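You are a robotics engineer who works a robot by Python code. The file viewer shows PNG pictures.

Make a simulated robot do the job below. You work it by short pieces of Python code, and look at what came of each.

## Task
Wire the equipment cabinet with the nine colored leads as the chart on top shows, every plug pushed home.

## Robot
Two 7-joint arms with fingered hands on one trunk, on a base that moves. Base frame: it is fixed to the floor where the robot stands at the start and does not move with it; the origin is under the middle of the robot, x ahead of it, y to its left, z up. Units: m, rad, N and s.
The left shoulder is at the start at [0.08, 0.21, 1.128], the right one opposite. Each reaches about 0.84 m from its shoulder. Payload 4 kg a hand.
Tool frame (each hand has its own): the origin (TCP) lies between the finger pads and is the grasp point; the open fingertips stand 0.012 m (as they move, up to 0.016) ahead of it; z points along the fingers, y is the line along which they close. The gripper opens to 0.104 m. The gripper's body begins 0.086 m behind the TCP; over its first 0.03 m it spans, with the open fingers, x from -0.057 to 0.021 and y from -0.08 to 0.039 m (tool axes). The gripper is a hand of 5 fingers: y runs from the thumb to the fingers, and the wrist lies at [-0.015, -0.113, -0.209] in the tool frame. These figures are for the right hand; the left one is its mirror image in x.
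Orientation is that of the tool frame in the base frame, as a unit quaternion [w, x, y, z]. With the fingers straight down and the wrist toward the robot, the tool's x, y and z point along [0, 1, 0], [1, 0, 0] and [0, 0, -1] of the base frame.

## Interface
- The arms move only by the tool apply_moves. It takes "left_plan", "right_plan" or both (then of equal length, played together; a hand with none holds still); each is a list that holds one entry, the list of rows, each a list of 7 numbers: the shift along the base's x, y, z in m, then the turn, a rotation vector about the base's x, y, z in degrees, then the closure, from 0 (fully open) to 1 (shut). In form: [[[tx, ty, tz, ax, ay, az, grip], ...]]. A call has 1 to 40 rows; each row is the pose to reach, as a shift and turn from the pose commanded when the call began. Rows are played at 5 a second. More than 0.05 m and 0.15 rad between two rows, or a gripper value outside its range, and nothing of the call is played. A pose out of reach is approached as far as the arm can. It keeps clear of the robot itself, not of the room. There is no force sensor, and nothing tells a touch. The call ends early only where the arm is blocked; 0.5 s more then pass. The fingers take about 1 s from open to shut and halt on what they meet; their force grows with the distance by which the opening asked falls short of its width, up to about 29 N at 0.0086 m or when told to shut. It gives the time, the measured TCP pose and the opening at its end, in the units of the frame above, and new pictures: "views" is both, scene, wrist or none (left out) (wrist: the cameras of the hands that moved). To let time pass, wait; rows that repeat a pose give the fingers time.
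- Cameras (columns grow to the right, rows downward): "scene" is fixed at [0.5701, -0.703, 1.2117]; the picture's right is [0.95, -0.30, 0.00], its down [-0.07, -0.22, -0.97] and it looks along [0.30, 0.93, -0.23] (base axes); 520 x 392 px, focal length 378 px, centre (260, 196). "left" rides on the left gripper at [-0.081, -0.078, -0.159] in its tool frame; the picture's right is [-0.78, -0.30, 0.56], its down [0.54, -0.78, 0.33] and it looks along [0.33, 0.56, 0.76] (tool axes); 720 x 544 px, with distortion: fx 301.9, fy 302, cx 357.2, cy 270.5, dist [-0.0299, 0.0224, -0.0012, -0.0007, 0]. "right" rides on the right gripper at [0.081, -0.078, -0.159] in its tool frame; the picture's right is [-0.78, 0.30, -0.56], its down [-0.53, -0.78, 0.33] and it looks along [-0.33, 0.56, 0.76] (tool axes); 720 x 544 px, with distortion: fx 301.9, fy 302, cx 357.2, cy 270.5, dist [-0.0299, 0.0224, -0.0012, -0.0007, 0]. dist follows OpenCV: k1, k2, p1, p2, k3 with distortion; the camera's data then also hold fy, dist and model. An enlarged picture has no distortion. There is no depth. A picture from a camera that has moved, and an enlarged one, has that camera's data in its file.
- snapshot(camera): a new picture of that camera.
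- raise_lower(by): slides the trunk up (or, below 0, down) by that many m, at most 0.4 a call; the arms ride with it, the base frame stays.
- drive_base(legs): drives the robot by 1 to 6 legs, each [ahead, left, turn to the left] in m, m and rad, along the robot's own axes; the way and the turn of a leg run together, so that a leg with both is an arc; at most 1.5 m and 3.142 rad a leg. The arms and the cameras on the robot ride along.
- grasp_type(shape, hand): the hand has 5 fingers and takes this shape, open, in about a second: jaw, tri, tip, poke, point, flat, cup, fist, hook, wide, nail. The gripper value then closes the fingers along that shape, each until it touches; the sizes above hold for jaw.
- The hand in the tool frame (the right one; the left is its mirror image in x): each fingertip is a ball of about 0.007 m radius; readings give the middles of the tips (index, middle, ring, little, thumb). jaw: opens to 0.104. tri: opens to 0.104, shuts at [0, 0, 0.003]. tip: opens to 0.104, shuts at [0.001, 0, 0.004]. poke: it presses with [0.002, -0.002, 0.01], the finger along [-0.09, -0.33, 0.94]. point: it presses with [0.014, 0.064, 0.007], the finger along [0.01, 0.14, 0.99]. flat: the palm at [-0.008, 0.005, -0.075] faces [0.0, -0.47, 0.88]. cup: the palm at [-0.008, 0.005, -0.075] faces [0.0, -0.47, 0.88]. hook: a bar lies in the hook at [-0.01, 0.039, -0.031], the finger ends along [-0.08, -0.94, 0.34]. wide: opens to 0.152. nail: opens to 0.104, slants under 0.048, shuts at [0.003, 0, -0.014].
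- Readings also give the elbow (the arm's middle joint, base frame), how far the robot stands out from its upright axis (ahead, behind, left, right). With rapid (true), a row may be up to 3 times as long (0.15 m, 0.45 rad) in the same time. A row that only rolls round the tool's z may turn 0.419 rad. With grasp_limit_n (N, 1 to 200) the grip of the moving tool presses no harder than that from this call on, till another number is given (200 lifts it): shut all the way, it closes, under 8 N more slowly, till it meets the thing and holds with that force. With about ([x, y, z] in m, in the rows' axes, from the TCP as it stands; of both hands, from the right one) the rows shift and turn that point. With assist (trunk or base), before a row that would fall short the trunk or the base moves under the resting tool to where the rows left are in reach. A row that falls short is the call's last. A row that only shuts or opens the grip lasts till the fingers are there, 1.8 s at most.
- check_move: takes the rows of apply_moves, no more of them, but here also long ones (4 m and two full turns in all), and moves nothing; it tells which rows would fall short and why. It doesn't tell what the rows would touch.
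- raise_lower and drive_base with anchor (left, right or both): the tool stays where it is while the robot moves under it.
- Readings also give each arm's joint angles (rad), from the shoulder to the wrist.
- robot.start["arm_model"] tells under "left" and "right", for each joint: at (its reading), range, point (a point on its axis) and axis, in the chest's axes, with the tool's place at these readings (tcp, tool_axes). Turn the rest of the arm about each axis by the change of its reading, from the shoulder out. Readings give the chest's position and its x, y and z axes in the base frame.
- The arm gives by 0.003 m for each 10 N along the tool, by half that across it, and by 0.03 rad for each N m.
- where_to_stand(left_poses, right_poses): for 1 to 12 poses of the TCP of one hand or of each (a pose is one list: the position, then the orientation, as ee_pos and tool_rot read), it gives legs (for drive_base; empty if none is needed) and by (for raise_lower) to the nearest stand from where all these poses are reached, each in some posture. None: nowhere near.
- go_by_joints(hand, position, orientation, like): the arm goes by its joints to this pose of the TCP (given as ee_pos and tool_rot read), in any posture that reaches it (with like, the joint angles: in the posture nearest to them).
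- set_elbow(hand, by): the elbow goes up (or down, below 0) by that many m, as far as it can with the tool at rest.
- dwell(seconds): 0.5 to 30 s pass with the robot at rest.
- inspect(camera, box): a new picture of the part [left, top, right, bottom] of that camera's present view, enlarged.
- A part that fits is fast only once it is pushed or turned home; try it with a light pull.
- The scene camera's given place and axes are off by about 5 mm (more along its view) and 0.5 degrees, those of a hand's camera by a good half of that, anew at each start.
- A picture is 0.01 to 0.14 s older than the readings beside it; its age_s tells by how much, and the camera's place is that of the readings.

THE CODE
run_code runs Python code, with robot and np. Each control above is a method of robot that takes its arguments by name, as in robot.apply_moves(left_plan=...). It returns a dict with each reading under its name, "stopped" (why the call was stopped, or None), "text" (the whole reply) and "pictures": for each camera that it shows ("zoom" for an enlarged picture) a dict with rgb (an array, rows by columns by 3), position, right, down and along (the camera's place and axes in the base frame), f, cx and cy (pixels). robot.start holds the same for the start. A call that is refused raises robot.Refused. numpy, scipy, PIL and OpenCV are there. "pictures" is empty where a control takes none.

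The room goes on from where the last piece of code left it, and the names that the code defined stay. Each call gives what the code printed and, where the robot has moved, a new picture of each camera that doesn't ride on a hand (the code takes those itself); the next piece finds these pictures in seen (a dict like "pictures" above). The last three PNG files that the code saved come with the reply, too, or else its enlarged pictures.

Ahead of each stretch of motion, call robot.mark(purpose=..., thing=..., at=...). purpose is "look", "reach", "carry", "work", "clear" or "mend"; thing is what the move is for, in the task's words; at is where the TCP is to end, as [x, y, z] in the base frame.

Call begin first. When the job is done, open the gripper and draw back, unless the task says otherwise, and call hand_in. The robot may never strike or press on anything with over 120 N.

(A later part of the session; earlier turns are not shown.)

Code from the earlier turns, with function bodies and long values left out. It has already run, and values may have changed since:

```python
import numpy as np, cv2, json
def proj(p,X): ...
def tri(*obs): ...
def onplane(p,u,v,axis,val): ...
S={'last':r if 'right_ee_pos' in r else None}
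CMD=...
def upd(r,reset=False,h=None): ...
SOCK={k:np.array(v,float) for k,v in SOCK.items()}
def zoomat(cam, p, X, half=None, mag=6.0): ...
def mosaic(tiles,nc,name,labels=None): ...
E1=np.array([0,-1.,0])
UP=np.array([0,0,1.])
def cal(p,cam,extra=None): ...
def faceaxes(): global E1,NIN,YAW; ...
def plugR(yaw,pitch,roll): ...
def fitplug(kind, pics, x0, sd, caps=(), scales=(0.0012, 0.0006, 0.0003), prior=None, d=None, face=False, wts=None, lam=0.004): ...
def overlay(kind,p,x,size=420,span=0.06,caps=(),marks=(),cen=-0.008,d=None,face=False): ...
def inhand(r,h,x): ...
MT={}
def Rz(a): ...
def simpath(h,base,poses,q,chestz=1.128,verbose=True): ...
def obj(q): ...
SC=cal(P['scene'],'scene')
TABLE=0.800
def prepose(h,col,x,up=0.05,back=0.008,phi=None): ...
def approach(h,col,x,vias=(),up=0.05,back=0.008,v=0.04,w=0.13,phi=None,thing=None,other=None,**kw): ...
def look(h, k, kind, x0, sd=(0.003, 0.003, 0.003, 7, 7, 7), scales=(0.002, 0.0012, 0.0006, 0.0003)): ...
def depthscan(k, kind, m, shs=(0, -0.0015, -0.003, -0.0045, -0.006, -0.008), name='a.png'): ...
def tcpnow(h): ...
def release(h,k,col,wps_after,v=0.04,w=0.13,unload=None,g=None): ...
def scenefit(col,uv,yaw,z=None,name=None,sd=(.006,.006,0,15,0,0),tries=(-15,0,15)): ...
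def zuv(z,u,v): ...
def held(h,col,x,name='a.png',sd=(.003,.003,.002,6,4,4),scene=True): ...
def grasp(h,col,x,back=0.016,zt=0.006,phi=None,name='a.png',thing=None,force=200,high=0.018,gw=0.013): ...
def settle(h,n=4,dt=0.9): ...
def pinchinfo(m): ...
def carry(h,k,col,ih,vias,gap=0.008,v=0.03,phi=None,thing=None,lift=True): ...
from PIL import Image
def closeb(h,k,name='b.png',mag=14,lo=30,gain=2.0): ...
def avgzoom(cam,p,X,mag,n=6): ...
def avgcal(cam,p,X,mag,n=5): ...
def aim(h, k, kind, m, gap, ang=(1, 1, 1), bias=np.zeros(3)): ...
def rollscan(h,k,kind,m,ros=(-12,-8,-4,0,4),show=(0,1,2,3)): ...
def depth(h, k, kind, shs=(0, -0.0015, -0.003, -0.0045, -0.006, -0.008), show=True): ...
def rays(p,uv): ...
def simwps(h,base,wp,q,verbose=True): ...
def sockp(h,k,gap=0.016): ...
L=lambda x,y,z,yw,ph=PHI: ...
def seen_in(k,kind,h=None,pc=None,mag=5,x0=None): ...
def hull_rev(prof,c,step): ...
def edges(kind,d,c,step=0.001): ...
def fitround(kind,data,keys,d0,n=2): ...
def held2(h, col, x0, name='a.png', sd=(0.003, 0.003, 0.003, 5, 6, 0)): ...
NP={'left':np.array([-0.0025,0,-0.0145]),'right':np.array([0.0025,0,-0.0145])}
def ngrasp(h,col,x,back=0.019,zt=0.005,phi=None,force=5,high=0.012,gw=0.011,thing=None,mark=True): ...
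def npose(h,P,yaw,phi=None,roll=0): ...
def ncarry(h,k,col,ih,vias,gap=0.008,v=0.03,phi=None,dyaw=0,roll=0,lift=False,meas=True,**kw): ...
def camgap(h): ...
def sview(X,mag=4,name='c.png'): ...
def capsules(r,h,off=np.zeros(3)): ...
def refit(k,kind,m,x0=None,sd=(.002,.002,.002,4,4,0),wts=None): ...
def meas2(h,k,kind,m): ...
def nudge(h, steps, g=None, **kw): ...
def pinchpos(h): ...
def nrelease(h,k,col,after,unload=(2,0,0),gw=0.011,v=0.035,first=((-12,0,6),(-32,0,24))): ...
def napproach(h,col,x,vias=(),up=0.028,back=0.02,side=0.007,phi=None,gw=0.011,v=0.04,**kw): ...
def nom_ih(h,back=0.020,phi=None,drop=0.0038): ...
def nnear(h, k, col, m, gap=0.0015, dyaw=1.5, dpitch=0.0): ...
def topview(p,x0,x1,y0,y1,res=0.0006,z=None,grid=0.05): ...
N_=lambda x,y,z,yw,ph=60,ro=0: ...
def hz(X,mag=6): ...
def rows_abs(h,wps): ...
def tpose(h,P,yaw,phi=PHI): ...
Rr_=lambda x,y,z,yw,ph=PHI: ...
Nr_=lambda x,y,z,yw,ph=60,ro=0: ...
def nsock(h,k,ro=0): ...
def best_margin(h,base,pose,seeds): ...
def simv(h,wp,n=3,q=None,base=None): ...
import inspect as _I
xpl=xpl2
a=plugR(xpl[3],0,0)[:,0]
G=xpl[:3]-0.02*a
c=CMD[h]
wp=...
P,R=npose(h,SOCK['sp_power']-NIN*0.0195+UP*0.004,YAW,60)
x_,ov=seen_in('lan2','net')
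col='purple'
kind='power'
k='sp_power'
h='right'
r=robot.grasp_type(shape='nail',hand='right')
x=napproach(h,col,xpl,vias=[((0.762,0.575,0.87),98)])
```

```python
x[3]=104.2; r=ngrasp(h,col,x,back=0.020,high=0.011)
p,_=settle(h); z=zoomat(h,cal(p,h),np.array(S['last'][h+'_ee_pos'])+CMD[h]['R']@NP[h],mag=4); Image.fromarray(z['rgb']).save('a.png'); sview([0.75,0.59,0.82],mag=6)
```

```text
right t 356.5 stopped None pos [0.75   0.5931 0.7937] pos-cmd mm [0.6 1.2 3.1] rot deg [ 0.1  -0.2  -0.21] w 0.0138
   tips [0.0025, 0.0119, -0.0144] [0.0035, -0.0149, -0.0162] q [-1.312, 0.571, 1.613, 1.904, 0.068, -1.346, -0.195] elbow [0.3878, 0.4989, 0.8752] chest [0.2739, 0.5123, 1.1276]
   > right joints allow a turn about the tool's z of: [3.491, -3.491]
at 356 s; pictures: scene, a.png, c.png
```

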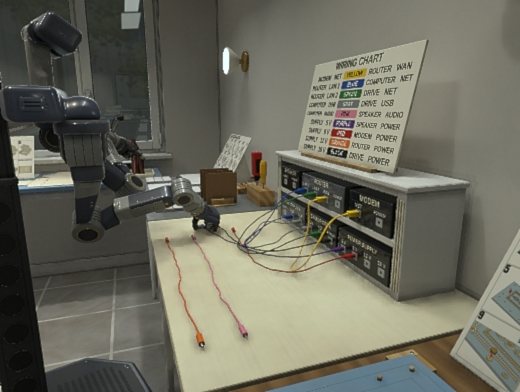

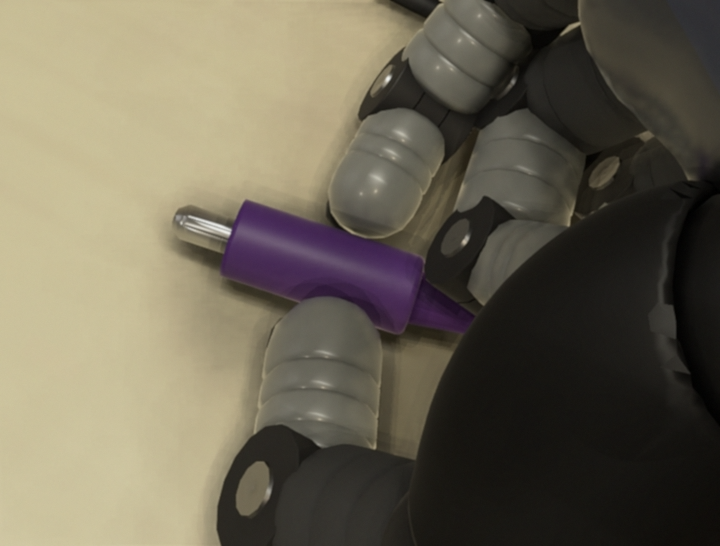

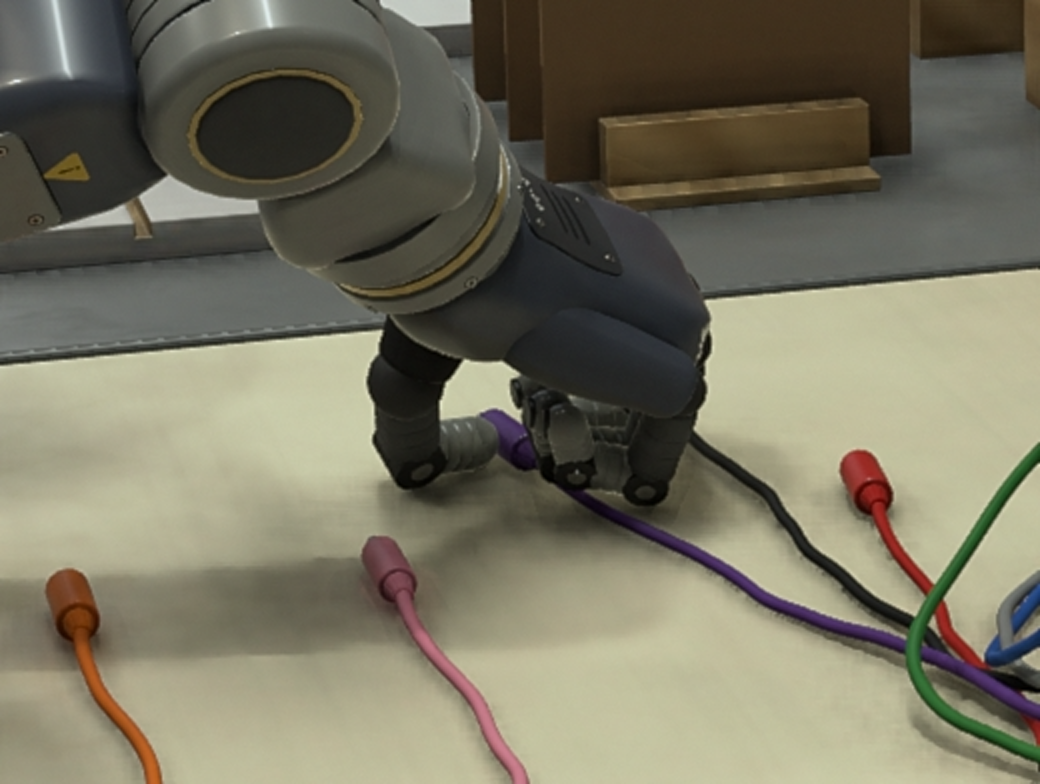

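```python
IH=nom_ih(h,0.0195)
m=ncarry(h,k,col,IH,[((0.765,0.59,0.875),88),((0.87,0.555,0.955),38),((0.975,0.495,0.968),6)],gap=0.009,lift=True,grasp_limit_n=20)
```

```text
right t 361.2 stopped None pos [1.0185 0.4842 0.951 ] pos-cmd mm [-0.   1.   1.5] rot deg [-0.15  0.09 -0.14] w 0.0061
   tips [0.0038, 0.0086, -0.0143] [0.004, -0.0121, -0.0155] q [-0.483, 1.36, 1.042, 0.78, -1.752, -1.382, 1.855] elbow [0.6032, 0.5624, 1.0569] chest [0.2747, 0.5132, 1.1301]
   > right joints allow a turn about the tool's z of: [0.698, -4.189]
reg 0.63 shift [-1.  -0.9  0.2] fit 1.81 tip-socket mm: in -9.6 right -2.1 up 5.7 | shoulder in -18.8 | yaw -0.3 pitch 8.4 roll -0.3 | vs expected [0.  1.9 4.1]
  pinch in plug axes [-18.3  -0.1   3.5]
  camera centre 42.0 mm from the face, y 0.561 z 1.124
at 361 s; pictures: scene, a.png
```

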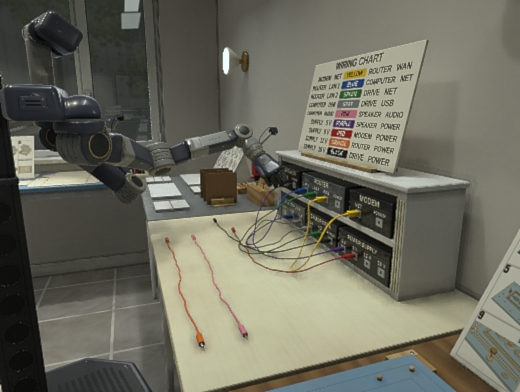

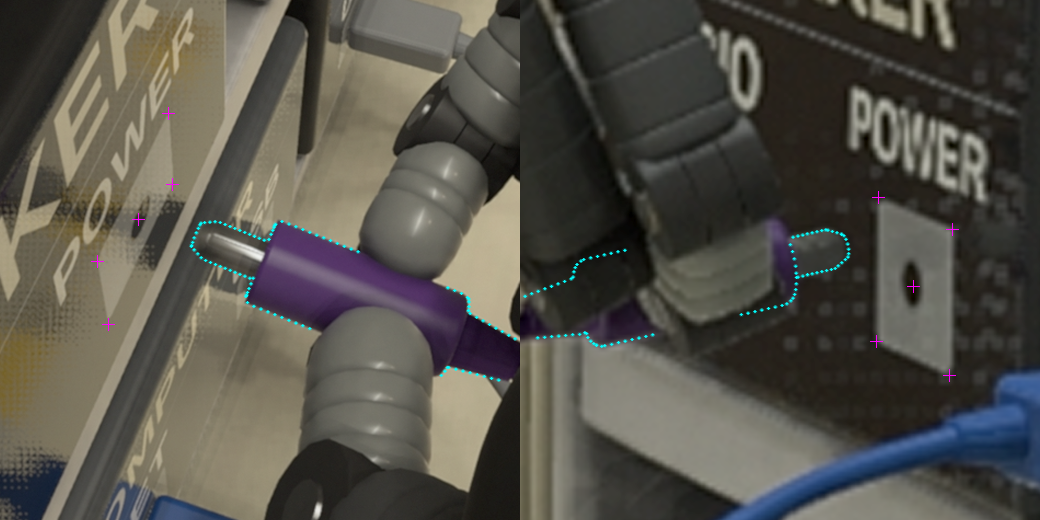

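```python
Image.fromarray(S['m']['p']['rgb']).save('a.png'); sview([1.06,0.5,1.08],mag=4,name='b.png'); sview([1.09,0.1,1.1],mag=4,name='c.png')
```

```text
at 361 s; pictures: a.png, b.png, c.png
```

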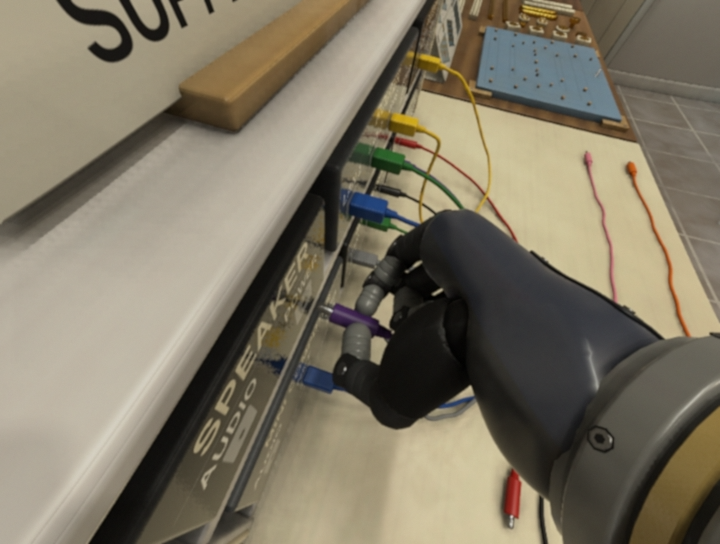

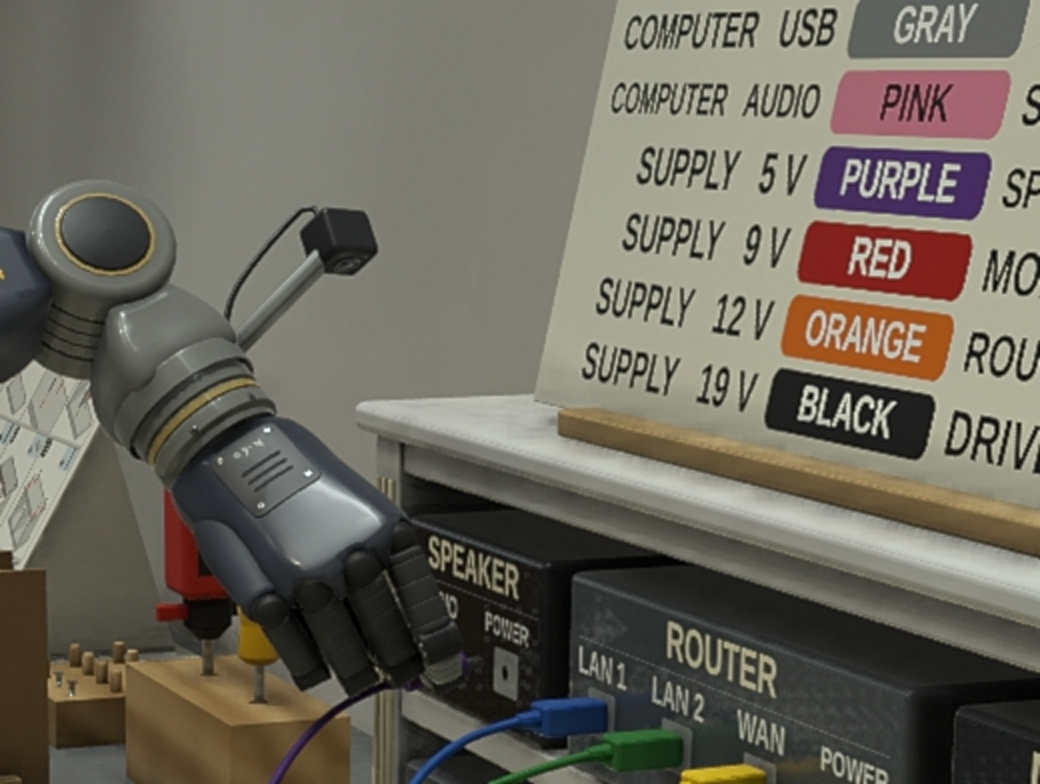

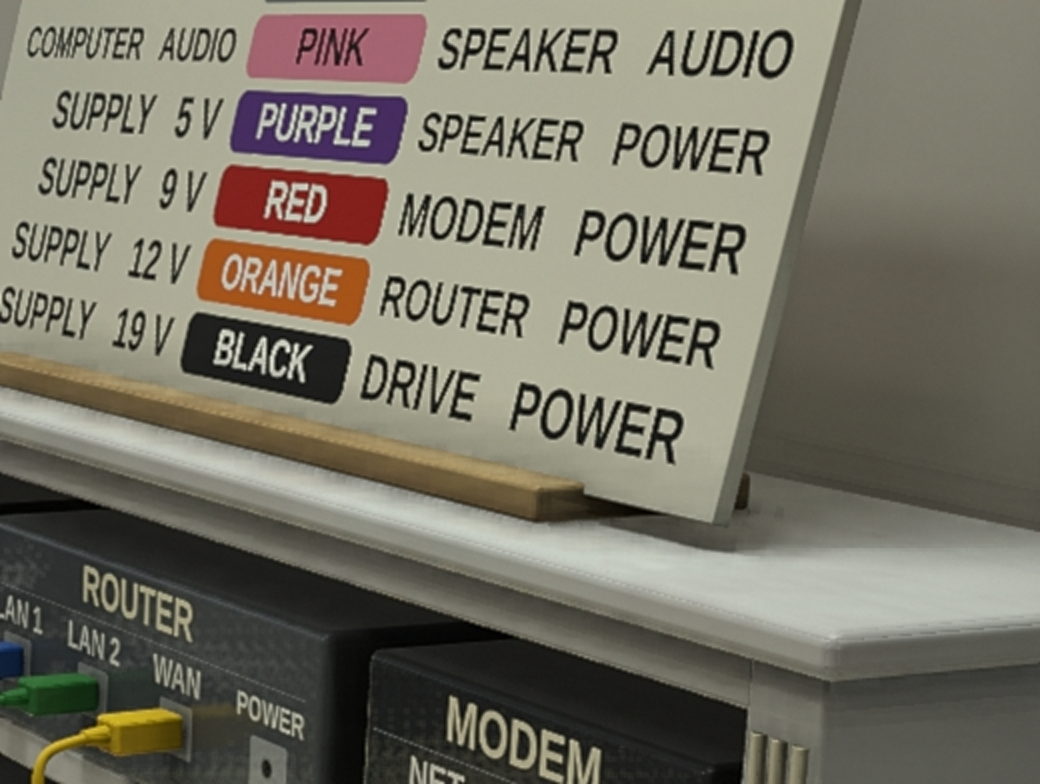

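```python
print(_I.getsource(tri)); 
ph=cal(S['m']['p'],h); ph['position']=ph['position']+S['off']
zs_=cal(zoomat('scene',SC,np.array([1.06,0.5,1.08]),mag=4),'scene')
print(tri([(ph,236,132),(zs_,559/2,436/2)]))
print(tri([(ph,180,88),(zs_,580/2,408/2)]))
```

```text
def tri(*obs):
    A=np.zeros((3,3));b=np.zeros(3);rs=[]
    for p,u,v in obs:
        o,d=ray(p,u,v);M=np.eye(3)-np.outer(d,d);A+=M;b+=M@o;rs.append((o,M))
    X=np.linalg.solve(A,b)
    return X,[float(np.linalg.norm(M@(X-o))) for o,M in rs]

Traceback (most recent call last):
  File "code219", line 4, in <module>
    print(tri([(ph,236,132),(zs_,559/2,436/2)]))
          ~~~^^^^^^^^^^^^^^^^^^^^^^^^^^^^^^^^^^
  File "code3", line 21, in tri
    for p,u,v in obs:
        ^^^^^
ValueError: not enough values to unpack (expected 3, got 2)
at 361 s; pictures: 1440_zoom.png
```

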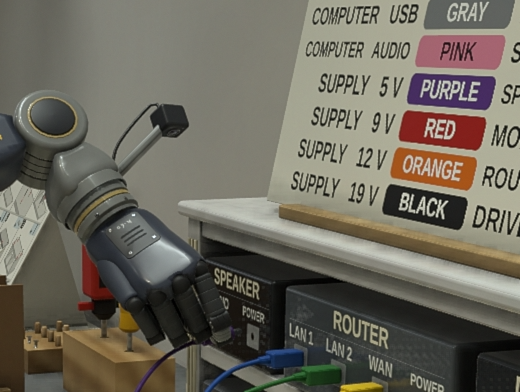

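```python
for a,b in(((236,132),(559,436)),((180,88),(580,408))):
    X,e=tri((ph,*a),(zs_,b[0]/2,b[1]/2)); print(X,e,'behind the face',(X-SOCK['wan'])@NIN)
Z=X[2]
for uv in((300,140),(200,290),(100,440)):
    for zz in(1.045,1.055):
        X=onplane(ph,*uv,2,zz); print(uv,X,(X-SOCK['wan'])@NIN)
```

```text
[1.0723 0.4814 1.0623] [0.00012093055106462068, 0.00012093055106451403] behind the face 0.020956414881388705
[1.0844 0.4863 1.0744] [0.0012949837828170447, 0.0012949837828169191] behind the face 0.03324426197410144
(300, 140) [1.0638 0.4516 1.045 ] 0.011179475364306024
(300, 140) [1.0565 0.4653 1.055 ] 0.004489238928671705
(200, 290) [1.0571 0.532  1.045 ] 0.007905363997361598
(200, 290) [1.0506 0.5356 1.055 ] 0.0016270014503379205
(100, 440) [1.0537 0.5715 1.045 ] 0.0062041479494740715
(100, 440) [1.0476 0.5701 1.055 ] 0.0001397935379353989
at 361 s; pictures: none, as the robot has not moved
```

```python
m=nnear(h,k,col,m,gap=0.002,dpitch=-4.5,dyaw=2)
```

```text
near dT mm [ 6.4 -1.3 -3.8] turn [-0.2  4.5 -1.4]
right t 362.1 stopped None pos [1.025  0.4812 0.9469] pos-cmd mm [ 0.1 -1.1  0.7] rot deg [-0.17  0.09 -0.08] w 0.0061
   tips [0.0038, 0.0086, -0.0143] [0.004, -0.0121, -0.0155] q [-0.393, 1.415, 1.04, 0.607, -1.766, -1.463, 1.894] elbow [0.6257, 0.5474, 1.0727] chest [0.2748, 0.5131, 1.1301]
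   > right joints allow a turn about the tool's z of: [0.349, -3.84]
REGISTRATION FAILED
reg 0.34 shift [-1.  -0.9  0.2] fit 1.85 tip-socket mm: in -2.1 right 0.4 up 0.2 | shoulder in -11.4 | yaw -1.3 pitch 4.5 roll -0.2 | vs expected [-0.1 -0.6 -1.1]
  pinch in plug axes [-18.    0.5   4.8]
  camera centre 19.9 mm from the face, y 0.560 z 1.122
at 362 s; pictures: scene, a.png, b.png
```

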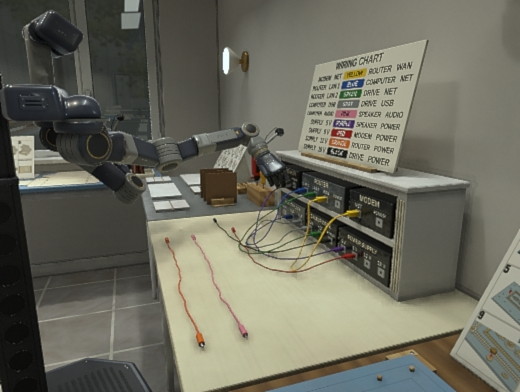

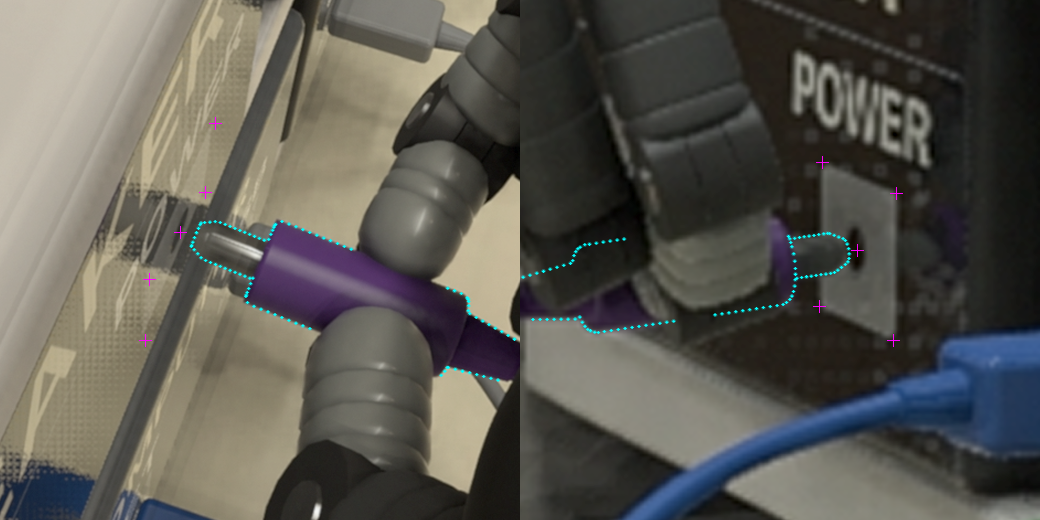

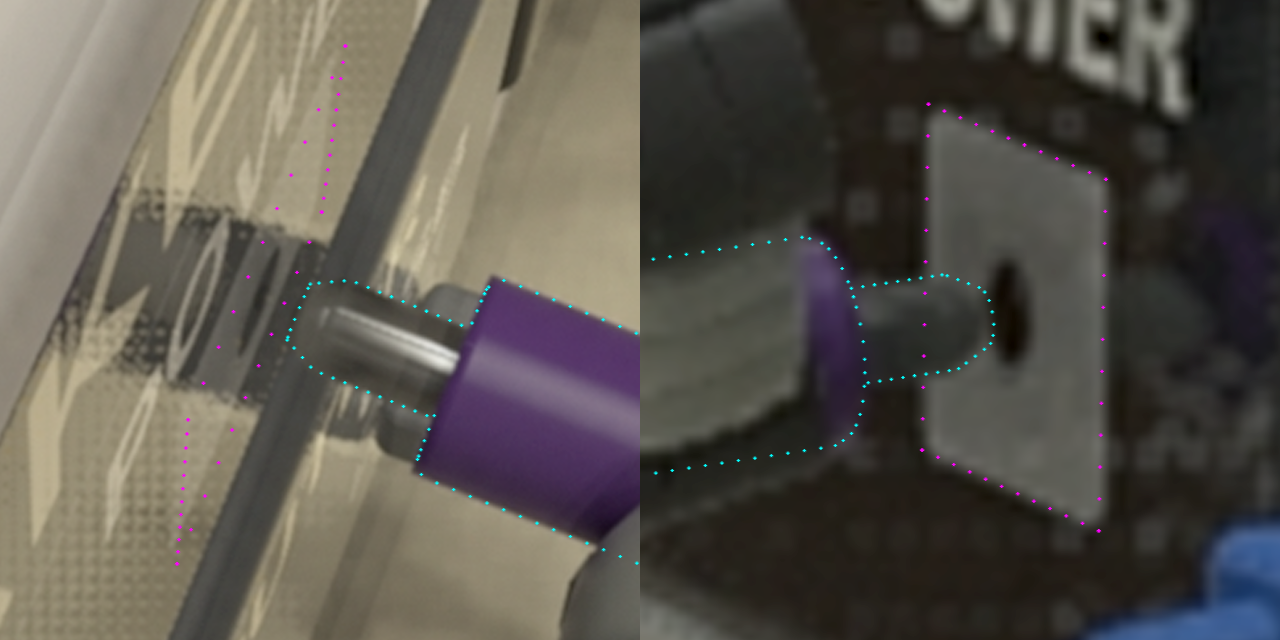

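```python
r=nudge(h,[(1.5,-0.2,-0.1),(3,-0.3,-0.1),(4.5,-0.5,0),(6.2,-0.8,0.2)])
m=meas2(h,k,kind,m)
```

```text
right t 363.3 stopped None pos [1.0298 0.4842 0.9462] pos-cmd mm [-1.3  0.9 -0.2] rot deg [-0.17 -0.04 -0.08] w 0.0061
   tips [0.0038, 0.0086, -0.0143] [0.0025, -0.0128, -0.0157] q [-0.37, 1.426, 1.037, 0.564, -1.765, -1.466, 1.915] elbow [0.6315, 0.5467, 1.079] chest [0.2742, 0.513, 1.1301]
   > right joints allow a turn about the tool's z of: [0.349, -3.665]
REGISTRATION FAILED
reg 0.27 shift [-1.  -0.9  0.2] fit 1.87 tip-socket mm: in 1.4 right 0.4 up 0.9 | shoulder in -7.9 | yaw -1.7 pitch 6.0 roll -0.2 | vs expected [-0.2 -0.   0.9]
  pinch in plug axes [-18.5   0.8   4.2]
  camera centre 16.1 mm from the face, y 0.560 z 1.122
at 363 s; pictures: scene, a.png, b.png
```

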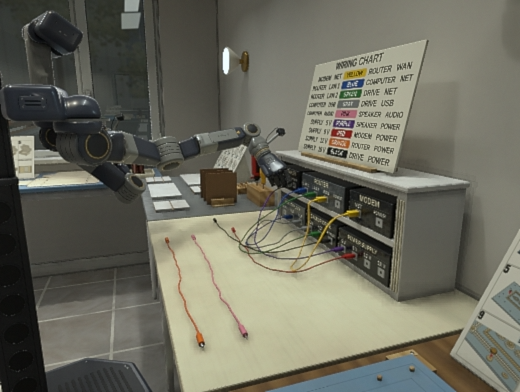

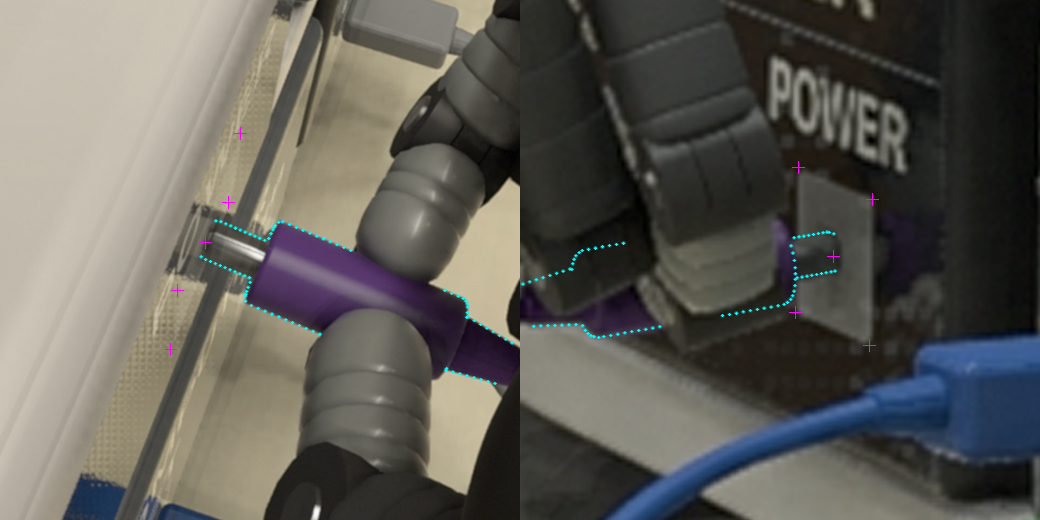

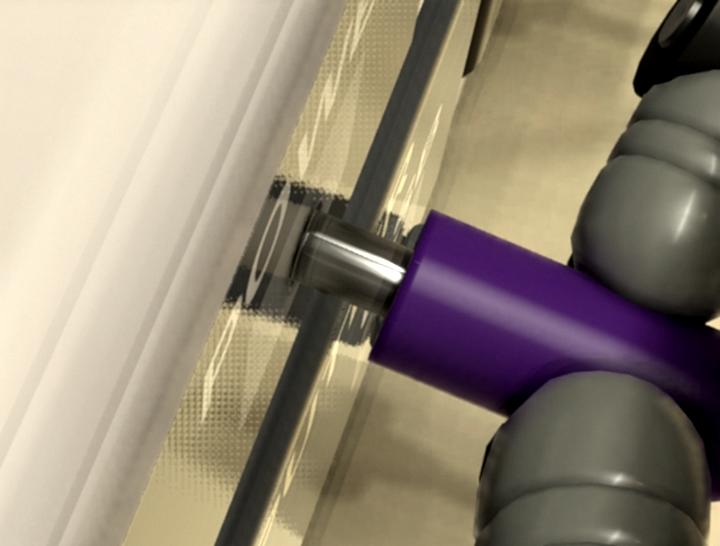

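```python
r=nudge(h,[(1.5,-0.5,1.2,0.6),(4,-1.2,2.2,1.3),(6.5,-1.8,2.8,2.0),(9,-2.4,3.1,2.6),(11.5,-2.9,3.3,3.1),(14,-3.3,3.4,3.6),(15.5,-3.5,3.4,3.6)])
m=meas2(h,k,kind,m)
```

```text
right t 365.0 stopped None pos [1.0427 0.4834 0.9498] pos-cmd mm [-4.6 -4.1 -0.3] rot deg [-0.01  0.25 -0.25] w 0.0049
   tips [0.0039, 0.0097, -0.0127] [0.0024, -0.0103, -0.0158] q [-0.349, 1.424, 1.014, 0.522, -1.761, -1.428, 1.979] elbow [0.6358, 0.5404, 1.0752] chest [0.2733, 0.5114, 1.1295]
   > right joints allow a turn about the tool's z of: [0.175, -3.665]
REGISTRATION FAILED
reg 0.21 shift [-1.  -0.9  0.2] fit 1.75 tip-socket mm: in 9.6 right -3.4 up 7.9 | shoulder in 0.6 | yaw 6.1 pitch 14.3 roll 0.0 | vs expected [-4.3  1.6  1.8]
  pinch in plug axes [-14.4  -0.7   2.3]
  camera centre 13.1 mm from the face, y 0.561 z 1.125
at 365 s; pictures: scene, a.png, b.png
```

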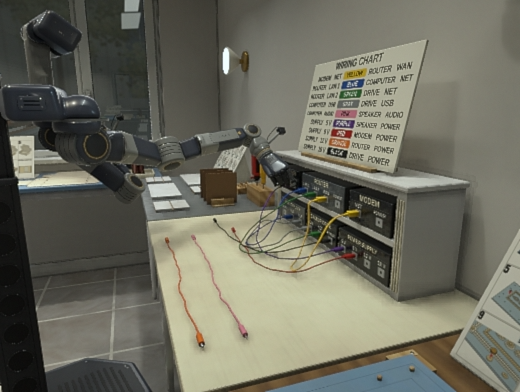

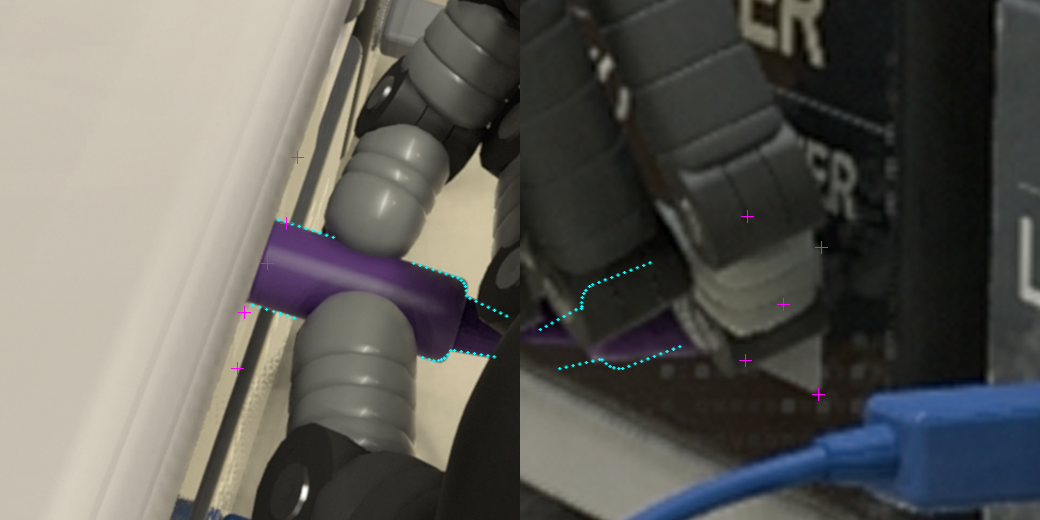

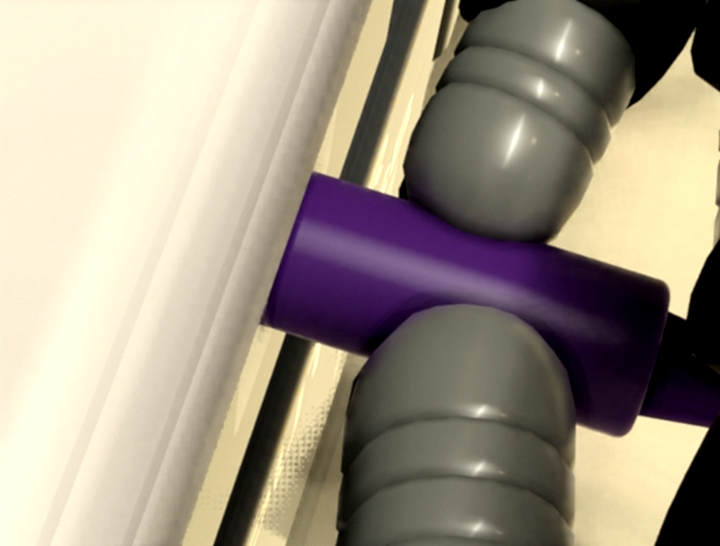

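```python
def homefit(h,k,kind,shs=(0,-0.002,-0.004),name='a.png',sd=(.0015,.0008,.0003,4,1.5,0)):
    m=S['m']; res=[]
    for sh in shs:
        x0=np.r_[SOCK[k]+NIN*(sh-0.0004),YAW,0,0]
        x,sc=fitplug(kind,[m['zh']],x0,sd,m['caps'],face=True,scales=(0.0008,0.0004,0.0003)); d=x[:3]-SOCK[k]; res.append((sc,x))
        print('start %.0f fit %.2f in %.1f right %.1f up %.1f yaw %.1f pitch %.1f'%(sh*1e3,sc,d@NIN*1e3,d@E1*1e3,d[2]*1e3,x[3]-YAW,x[4]))
    x=max(res,key=lambda a:a[0])[1]
    mosaic([overlay(kind,z,x,size=560,span=0.06,caps=m['caps'],cen=-0.012,face=True) for z in(m['zh'],m['zs'])],2,name); return x
xh=homefit(h,k,kind)
```

```text
start 0 fit 1.35 in 1.0 right 0.3 up 0.0 yaw -0.4 pitch 0.9
start -2 fit 1.33 in 1.0 right 0.3 up 0.0 yaw -0.3 pitch 0.8
start -4 fit 0.74 in -4.2 right -0.1 up 0.1 yaw 0.1 pitch 0.2
at 365 s; pictures: a.png
```

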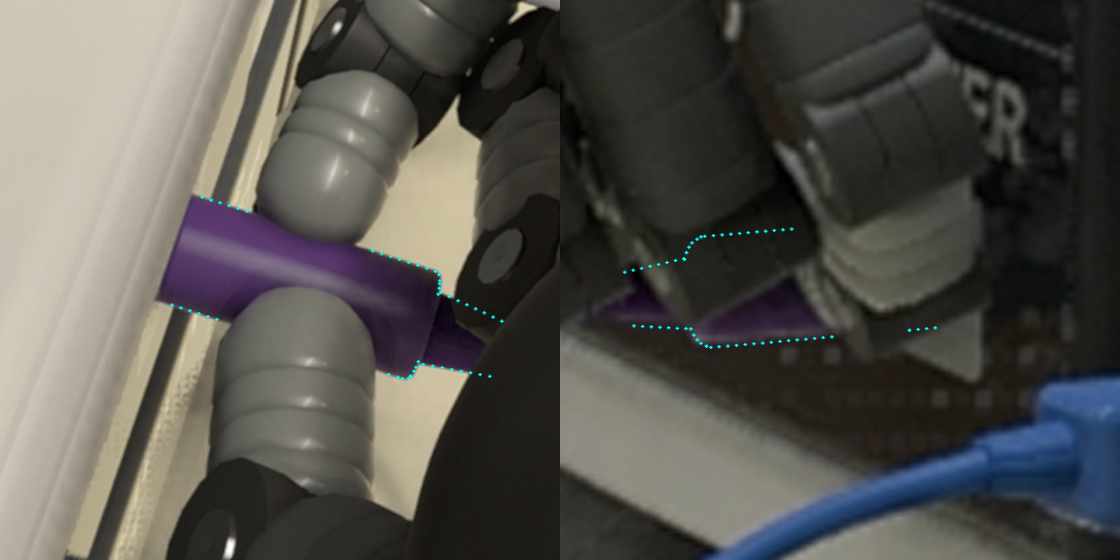

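```python
r=nudge(h,[(-3,1.5,-0.4),(-6,3.2,-0.8),(-8.5,4.8,-1.2)])
m=meas2(h,k,kind,dict(ih=inhand(S['last'],h,np.r_[SOCK[k]-S['off'],YAW,0,0]))); xh=homefit(h,k,kind)
```

```text
right t 366.2 stopped None pos [1.0379 0.4819 0.9497] pos-cmd mm [-1.1 -0.5  0.8] rot deg [-0.21  0.13  0.05] w 0.0049
   tips [0.0093, 0.0093, -0.0119] [0.0049, -0.012, -0.0147] q [-0.384, 1.401, 1.016, 0.604, -1.751, -1.414, 1.936] elbow [0.6267, 0.546, 1.0701] chest [0.2754, 0.5136, 1.1295]
   > right joints allow a turn about the tool's z of: [0.349, -3.84]
REGISTRATION FAILED
reg 0.24 shift [-1.  -0.9  0.2] fit 1.73 tip-socket mm: in 7.5 right 0.9 up 2.0 | shoulder in -1.5 | yaw 3.7 pitch 13.8 roll 0.0 | vs expected [-1.4 -1.5 -0.2]
  pinch in plug axes [-11.6   0.7   7.3]
  camera centre 18.5 mm from the face, y 0.559 z 1.123
start 0 fit 1.27 in -1.0 right 1.4 up -0.1 yaw -1.3 pitch 3.4
start -2 fit 1.27 in -1.1 right 1.5 up -0.2 yaw -1.3 pitch 3.4
start -4 fit 1.25 in -1.1 right 1.4 up -0.2 yaw -1.3 pitch 3.3
at 366 s; pictures: scene, b.png, a.png
```

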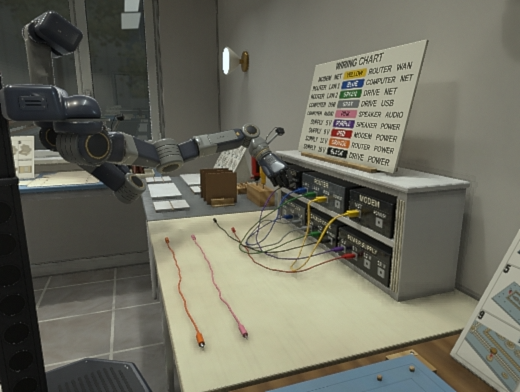

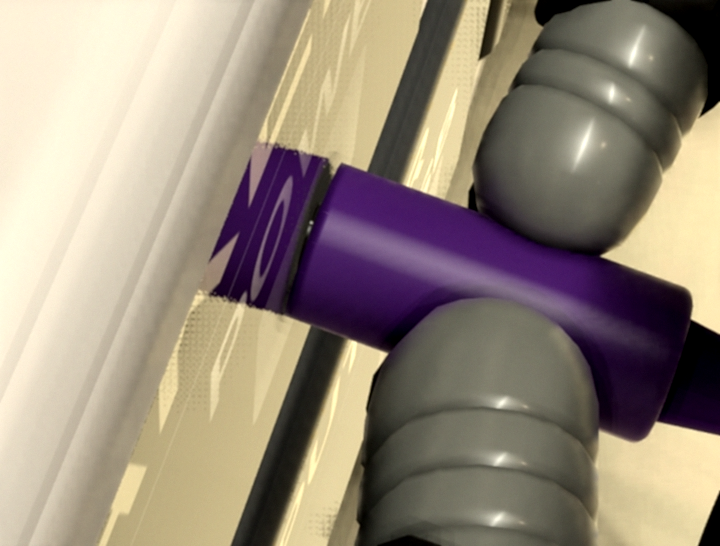

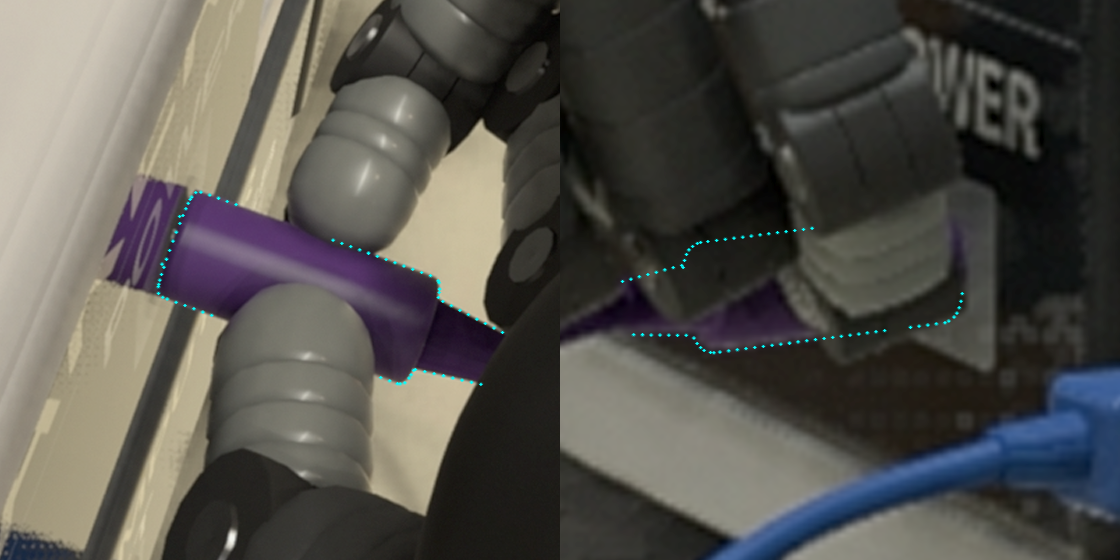

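```python
a=plugR(xkl2[3],0,0)[:,0]; G=xkl2[:3]-0.02*a; c=CMD[h]
wp=[(c['p'],c['R']),(c['p']-NIN*0.03+UP*0.024,c['R']),npose(h,(0.92,0.55,0.99),30),npose(h,(0.82,0.63,0.90),75),npose(h,G,xkl2[3])]
simv(h,wp,n=2)
r=nrelease(h,k,col,[((0.92,0.55,0.99),30),((0.825,0.625,0.905),74)],unload=(2.5,0,0))
x_,ov=seen_in('sp_power','power'); 
uv=proj(SC,(xkl2[:3]-0.012*a)[None])[0]; xk=scenefit('black',uv,xkl2[3],tries=(-8,0,8)); mosaic([ov[0],cv2.resize(S['ov'],(450,450))],2,'a.png')
```

```text
[1.024 0.482 0.961] err 0.0000 margin 0.55 [-0.42  1.37  0.93  0.71 -1.66 -1.46  1.87] elbow [0.617 0.554 1.056] rel [ 0.34 -0.08]
[1.009 0.481 0.973] err 0.0000 margin 0.53 [-0.47  1.36  0.93  0.81 -1.67 -1.47  1.81] elbow [0.605 0.564 1.054] rel [ 0.33 -0.07]
[0.967 0.517 0.975] err 0.0000 margin 0.67 [-0.7   1.28  1.01  1.17 -1.59 -1.34  1.49] elbow [0.545 0.597 1.032] rel [ 0.28 -0.01]
[0.924 0.553 0.976] err 0.0000 margin 0.76 [-0.9   1.24  1.08  1.43 -1.47 -1.24  1.19] elbow [0.492 0.614 1.023] rel [0.24 0.02]
[0.873 0.594 0.931] err 0.0000 margin 0.78 [-1.09  1.09  1.2   1.68 -1.1  -1.15  0.76] elbow [0.436 0.607 0.985] rel [0.18 0.03]
[0.821 0.635 0.886] err 0.0000 margin 0.68 [-1.19  0.89  1.25  1.8  -0.66 -1.2   0.42] elbow [0.406 0.573 0.935] rel [0.15 0.01]
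[0.811 0.646 0.839] err 0.0000 margin 0.70 [-1.17  0.66  1.2   1.76 -0.4  -1.19  0.42] elbow [0.408 0.523 0.887] rel [ 0.13 -0.04]
[0.8   0.657 0.792] err 0.0000 margin 0.79 [-1.08  0.44  1.04  1.68 -0.15 -1.12  0.44] elbow [0.417 0.464 0.852] rel [ 0.12 -0.1 ]
right t 370.9 stopped None pos [0.8268 0.6304 0.8957] pos-cmd mm [0.4 0.5 4.5] rot deg [ 0.04 -0.13 -0.2 ] w 0.0224
   tips [0.003, 0.0187, -0.0132] [0.0038, -0.0184, -0.0155] q [-1.216, 1.052, 1.368, 1.796, -0.752, -1.114, 0.312] elbow [0.4017, 0.597, 0.9755] chest [0.2742, 0.5131, 1.1274]
   > right joints allow a turn about the tool's z of: [2.793, -4.189]
sp_power fit 0.93 in -0.2 right 0.2 up 0.1 yaw -0.0 pitch 3.3 roll 0.0
black [ 0.8006  0.6724  0.8054 90.8421  0.      0.    ] 1.22
at 371 s; pictures: scene, a.png
```

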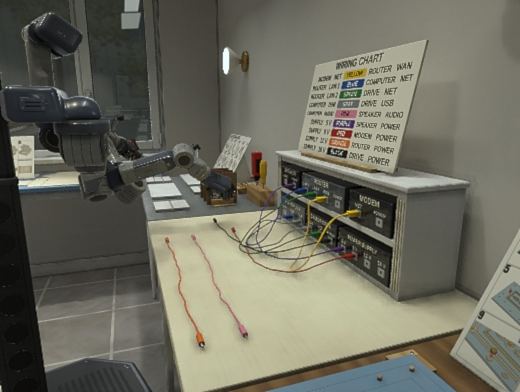

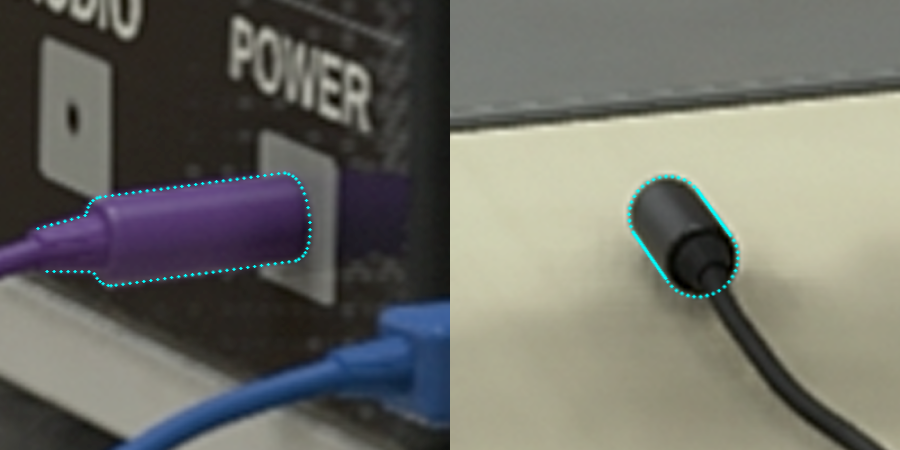

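```python
h='right'; col='black'; kind='power'; k='19v'
q0=np.array(S['last']['right_joint angles'])
print('-- to the carry pose'); q1=simv(h,[(CMD[h]['p'],CMD[h]['R']),npose(h,(0.78,0.62,0.88),80),npose(h,(0.76,0.55,0.925),45)],n=2)
def relpose(P,R,b0,b1):
    dR=Rz(b1[2]-b0[2]); return np.array([b1[0],b1[1],0])+dR@(P-np.array([b0[0],b0[1],0])),dR@R
b0=S['last']['robot x, y, heading']; b0=(b0[0],b0[1],np.degrees(b0[2]))
for b1 in((0.35,0.08,19),(0.36,0.06,22),(0.36,0.12,12)):
    print('--',b1); p1=relpose(*npose(h,(0.76,0.55,0.925),45),b0,b1)
    simv(h,[p1,npose(h,(0.88,-0.02,0.90),12),npose(h,(0.99,-0.015,0.86),3),nsock(h,'19v')],n=2,q=q1,base=b1)
x=napproach(h,col,xk); print(x-xk)
```

```text
-- to the carry pose
[0.804 0.628 0.88 ] err 0.0000 margin 0.60 [-1.26  0.9   1.35  1.87 -0.62 -1.19  0.33] elbow [0.389 0.575 0.938] rel [0.13 0.02]
[0.781 0.625 0.866] err 0.0000 margin 0.56 [-1.31  0.71  1.3   1.93 -0.49 -1.26  0.41] elbow [0.381 0.533 0.897] rel [ 0.11 -0.02]
[0.772 0.589 0.889] err 0.0000 margin 0.50 [-1.37  0.65  1.18  2.02 -0.77 -1.35  0.8 ] elbow [0.373 0.514 0.884] rel [ 0.09 -0.04]
[0.764 0.554 0.911] err 0.0000 margin 0.47 [-1.4   0.71  1.12  2.04 -1.08 -1.45  1.06] elbow [0.366 0.526 0.894] rel [ 0.09 -0.02]
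-- (0.35, 0.08, 19)
[0.863 0.047 0.899] err 0.0000 margin 0.52 [-1.35  0.77  1.25  2.02 -1.23 -1.37  1.19] elbow [0.452 0.107 0.909] rel [ 0.1  -0.01]
[ 0.885 -0.019  0.886] err 0.0000 margin 0.63 [-1.21  0.88  1.35  1.94 -1.38 -1.28  1.33] elbow [0.479 0.134 0.933] rel [0.14 0.01]
[ 0.94  -0.017  0.866] err 0.0000 margin 0.79 [-1.01  0.93  1.31  1.69 -1.45 -1.22  1.47] elbow [0.527 0.142 0.946] rel [0.19 0.  ]
[ 0.995 -0.015  0.846] err 0.0000 margin 0.79 [-0.8   0.97  1.22  1.4  -1.52 -1.22  1.66] elbow [0.579 0.134 0.953] rel [ 0.23 -0.02]
[ 1.027 -0.012  0.84 ] err 0.0000 margin 0.80 [-0.69  0.98  1.15  1.25 -1.52 -1.2   1.74] elbow [0.604 0.124 0.954] rel [ 0.25 -0.04]
[ 1.058 -0.009  0.834] err 0.0000 margin 0.81 [-0.58  0.99  1.07  1.09 -1.52 -1.2   1.82] elbow [0.63  0.111 0.957] rel [ 0.27 -0.06]
-- (0.36, 0.06, 22)
[0.867 0.05  0.899] err 0.0000 margin 0.49 [-1.38  0.76  1.26  2.03 -1.25 -1.39  1.22] elbow [0.455 0.089 0.907] rel [ 0.1  -0.01]
[ 0.885 -0.019  0.886] err 0.0000 margin 0.59 [-1.26  0.88  1.38  1.97 -1.43 -1.3   1.37] elbow [0.476 0.12  0.935] rel [0.13 0.01]
[ 0.94  -0.017  0.866] err 0.0000 margin 0.77 [-1.05  0.93  1.34  1.73 -1.48 -1.24  1.51] elbow [0.525 0.132 0.946] rel [0.18 0.  ]
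[ 0.995 -0.015  0.846] err 0.0000 margin 0.78 [-0.83  0.96  1.25  1.45 -1.54 -1.23  1.68] elbow [0.578 0.127 0.952] rel [ 0.23 -0.02]
[ 1.027 -0.012  0.84 ] err 0.0000 margin 0.79 [-0.72  0.97  1.18  1.31 -1.54 -1.22  1.75] elbow [0.604 0.119 0.952] rel [ 0.25 -0.04]
[ 1.058 -0.009  0.834] err 0.0000 margin 0.80 [-0.61  0.98  1.11  1.16 -1.53 -1.21  1.83] elbow [0.63  0.107 0.954] rel [ 0.27 -0.06]
-- (0.36, 0.12, 12)
[0.869 0.037 0.899] err 0.0000 margin 0.52 [-1.34  0.75  1.23  2.01 -1.18 -1.38  1.15] elbow [0.465 0.13  0.905] rel [ 0.1  -0.01]
[ 0.885 -0.019  0.886] err 0.0000 margin 0.62 [-1.24  0.84  1.32  1.94 -1.3  -1.28  1.26] elbow [0.488 0.15  0.924] rel [0.13 0.  ]
[ 0.94  -0.017  0.866] err 0.0000 margin 0.80 [-1.05  0.91  1.28  1.68 -1.39 -1.21  1.41] elbow [0.533 0.157 0.94 ] rel [0.18 0.  ]
[ 0.995 -0.015  0.846] err 0.0000 margin 0.81 [-0.85  0.96  1.2   1.39 -1.48 -1.19  1.61] elbow [0.582 0.149 0.95 ] rel [ 0.22 -0.02]
[ 1.027 -0.012  0.84 ] err 0.0000 margin 0.83 [-0.75  0.97  1.13  1.24 -1.48 -1.18  1.69] elbow [0.606 0.139 0.953] rel [ 0.24 -0.03]
[ 1.058 -0.009  0.834] err 0.0000 margin 0.84 [-0.63  0.99  1.05  1.08 -1.49 -1.17  1.78] elbow [0.631 0.125 0.957] rel [ 0.27 -0.05]
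right t 372.2 stopped None pos [0.7959 0.6567 0.8126] pos-cmd mm [ 2.1 -0.7 -1. ] rot deg [-0.   -0.1   0.14] w 0.0224
   tips [0.003, 0.0187, -0.0132] [0.0038, -0.0184, -0.0155] q [-1.274, 0.829, 1.492, 1.731, -0.342, -1.087, 0.049] elbow [0.3904, 0.5591, 0.9239] chest [0.2741, 0.5131, 1.1277]
   > right joints allow a turn about the tool's z of: [2.967, -3.665]
black lying [ 0.8011  0.6722  0.8054 94.3556 -0.4391  0.    ] fit 0.81 moved [ 0.5 -0.2  0. ]
[ 0.0005 -0.0002  0.      3.5134 -0.4391  0.    ]
at 372 s; pictures: scene, a.png
```

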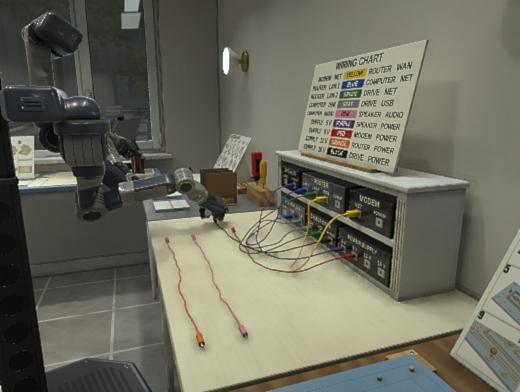

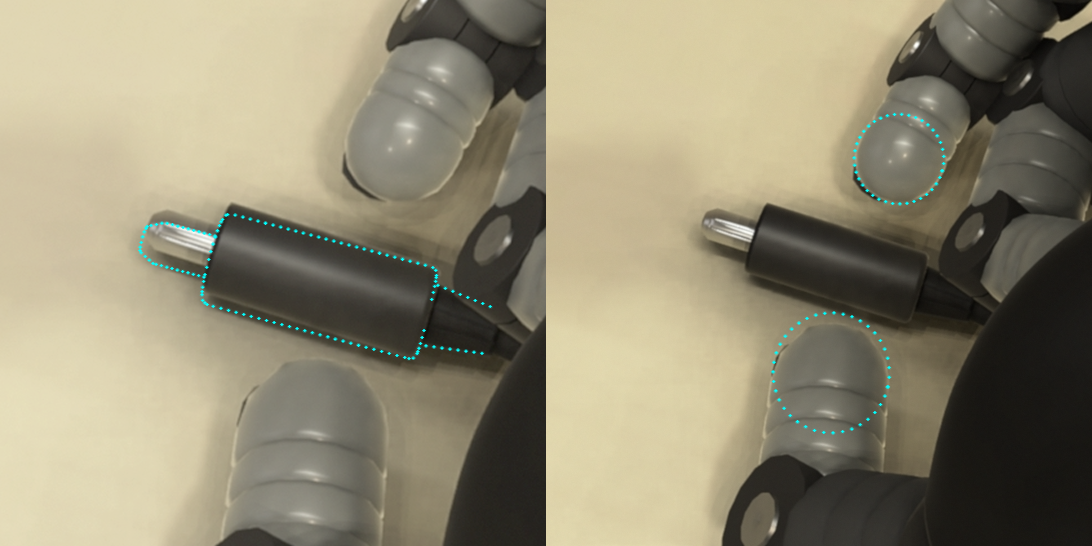

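```python
x[3]=91.3; x[0]+=0.0008; r=ngrasp(h,col,x,back=0.021,high=0.011)
p,_=settle(h); z=zoomat(h,cal(p,h),np.array(S['last'][h+'_ee_pos'])+CMD[h]['R']@NP[h],mag=4); Image.fromarray(z['rgb']).save('a.png'); sview([0.83,0.5,0.83],mag=4)
```

```text
right t 374.0 stopped None pos [0.8019 0.6571 0.7941] pos-cmd mm [-0.4  0.8  3.5] rot deg [ 0.02 -0.36  0.03] w 0.0146
   tips [0.0035, 0.0126, -0.014] [0.0026, -0.014, -0.0157] q [-1.25, 0.796, 1.501, 1.677, -0.293, -1.044, 0.033] elbow [0.3935, 0.5531, 0.918] chest [0.2742, 0.5124, 1.1253]
   > right joints allow a turn about the tool's z of: [2.967, -3.491]
at 374 s; pictures: scene, a.png, c.png
```

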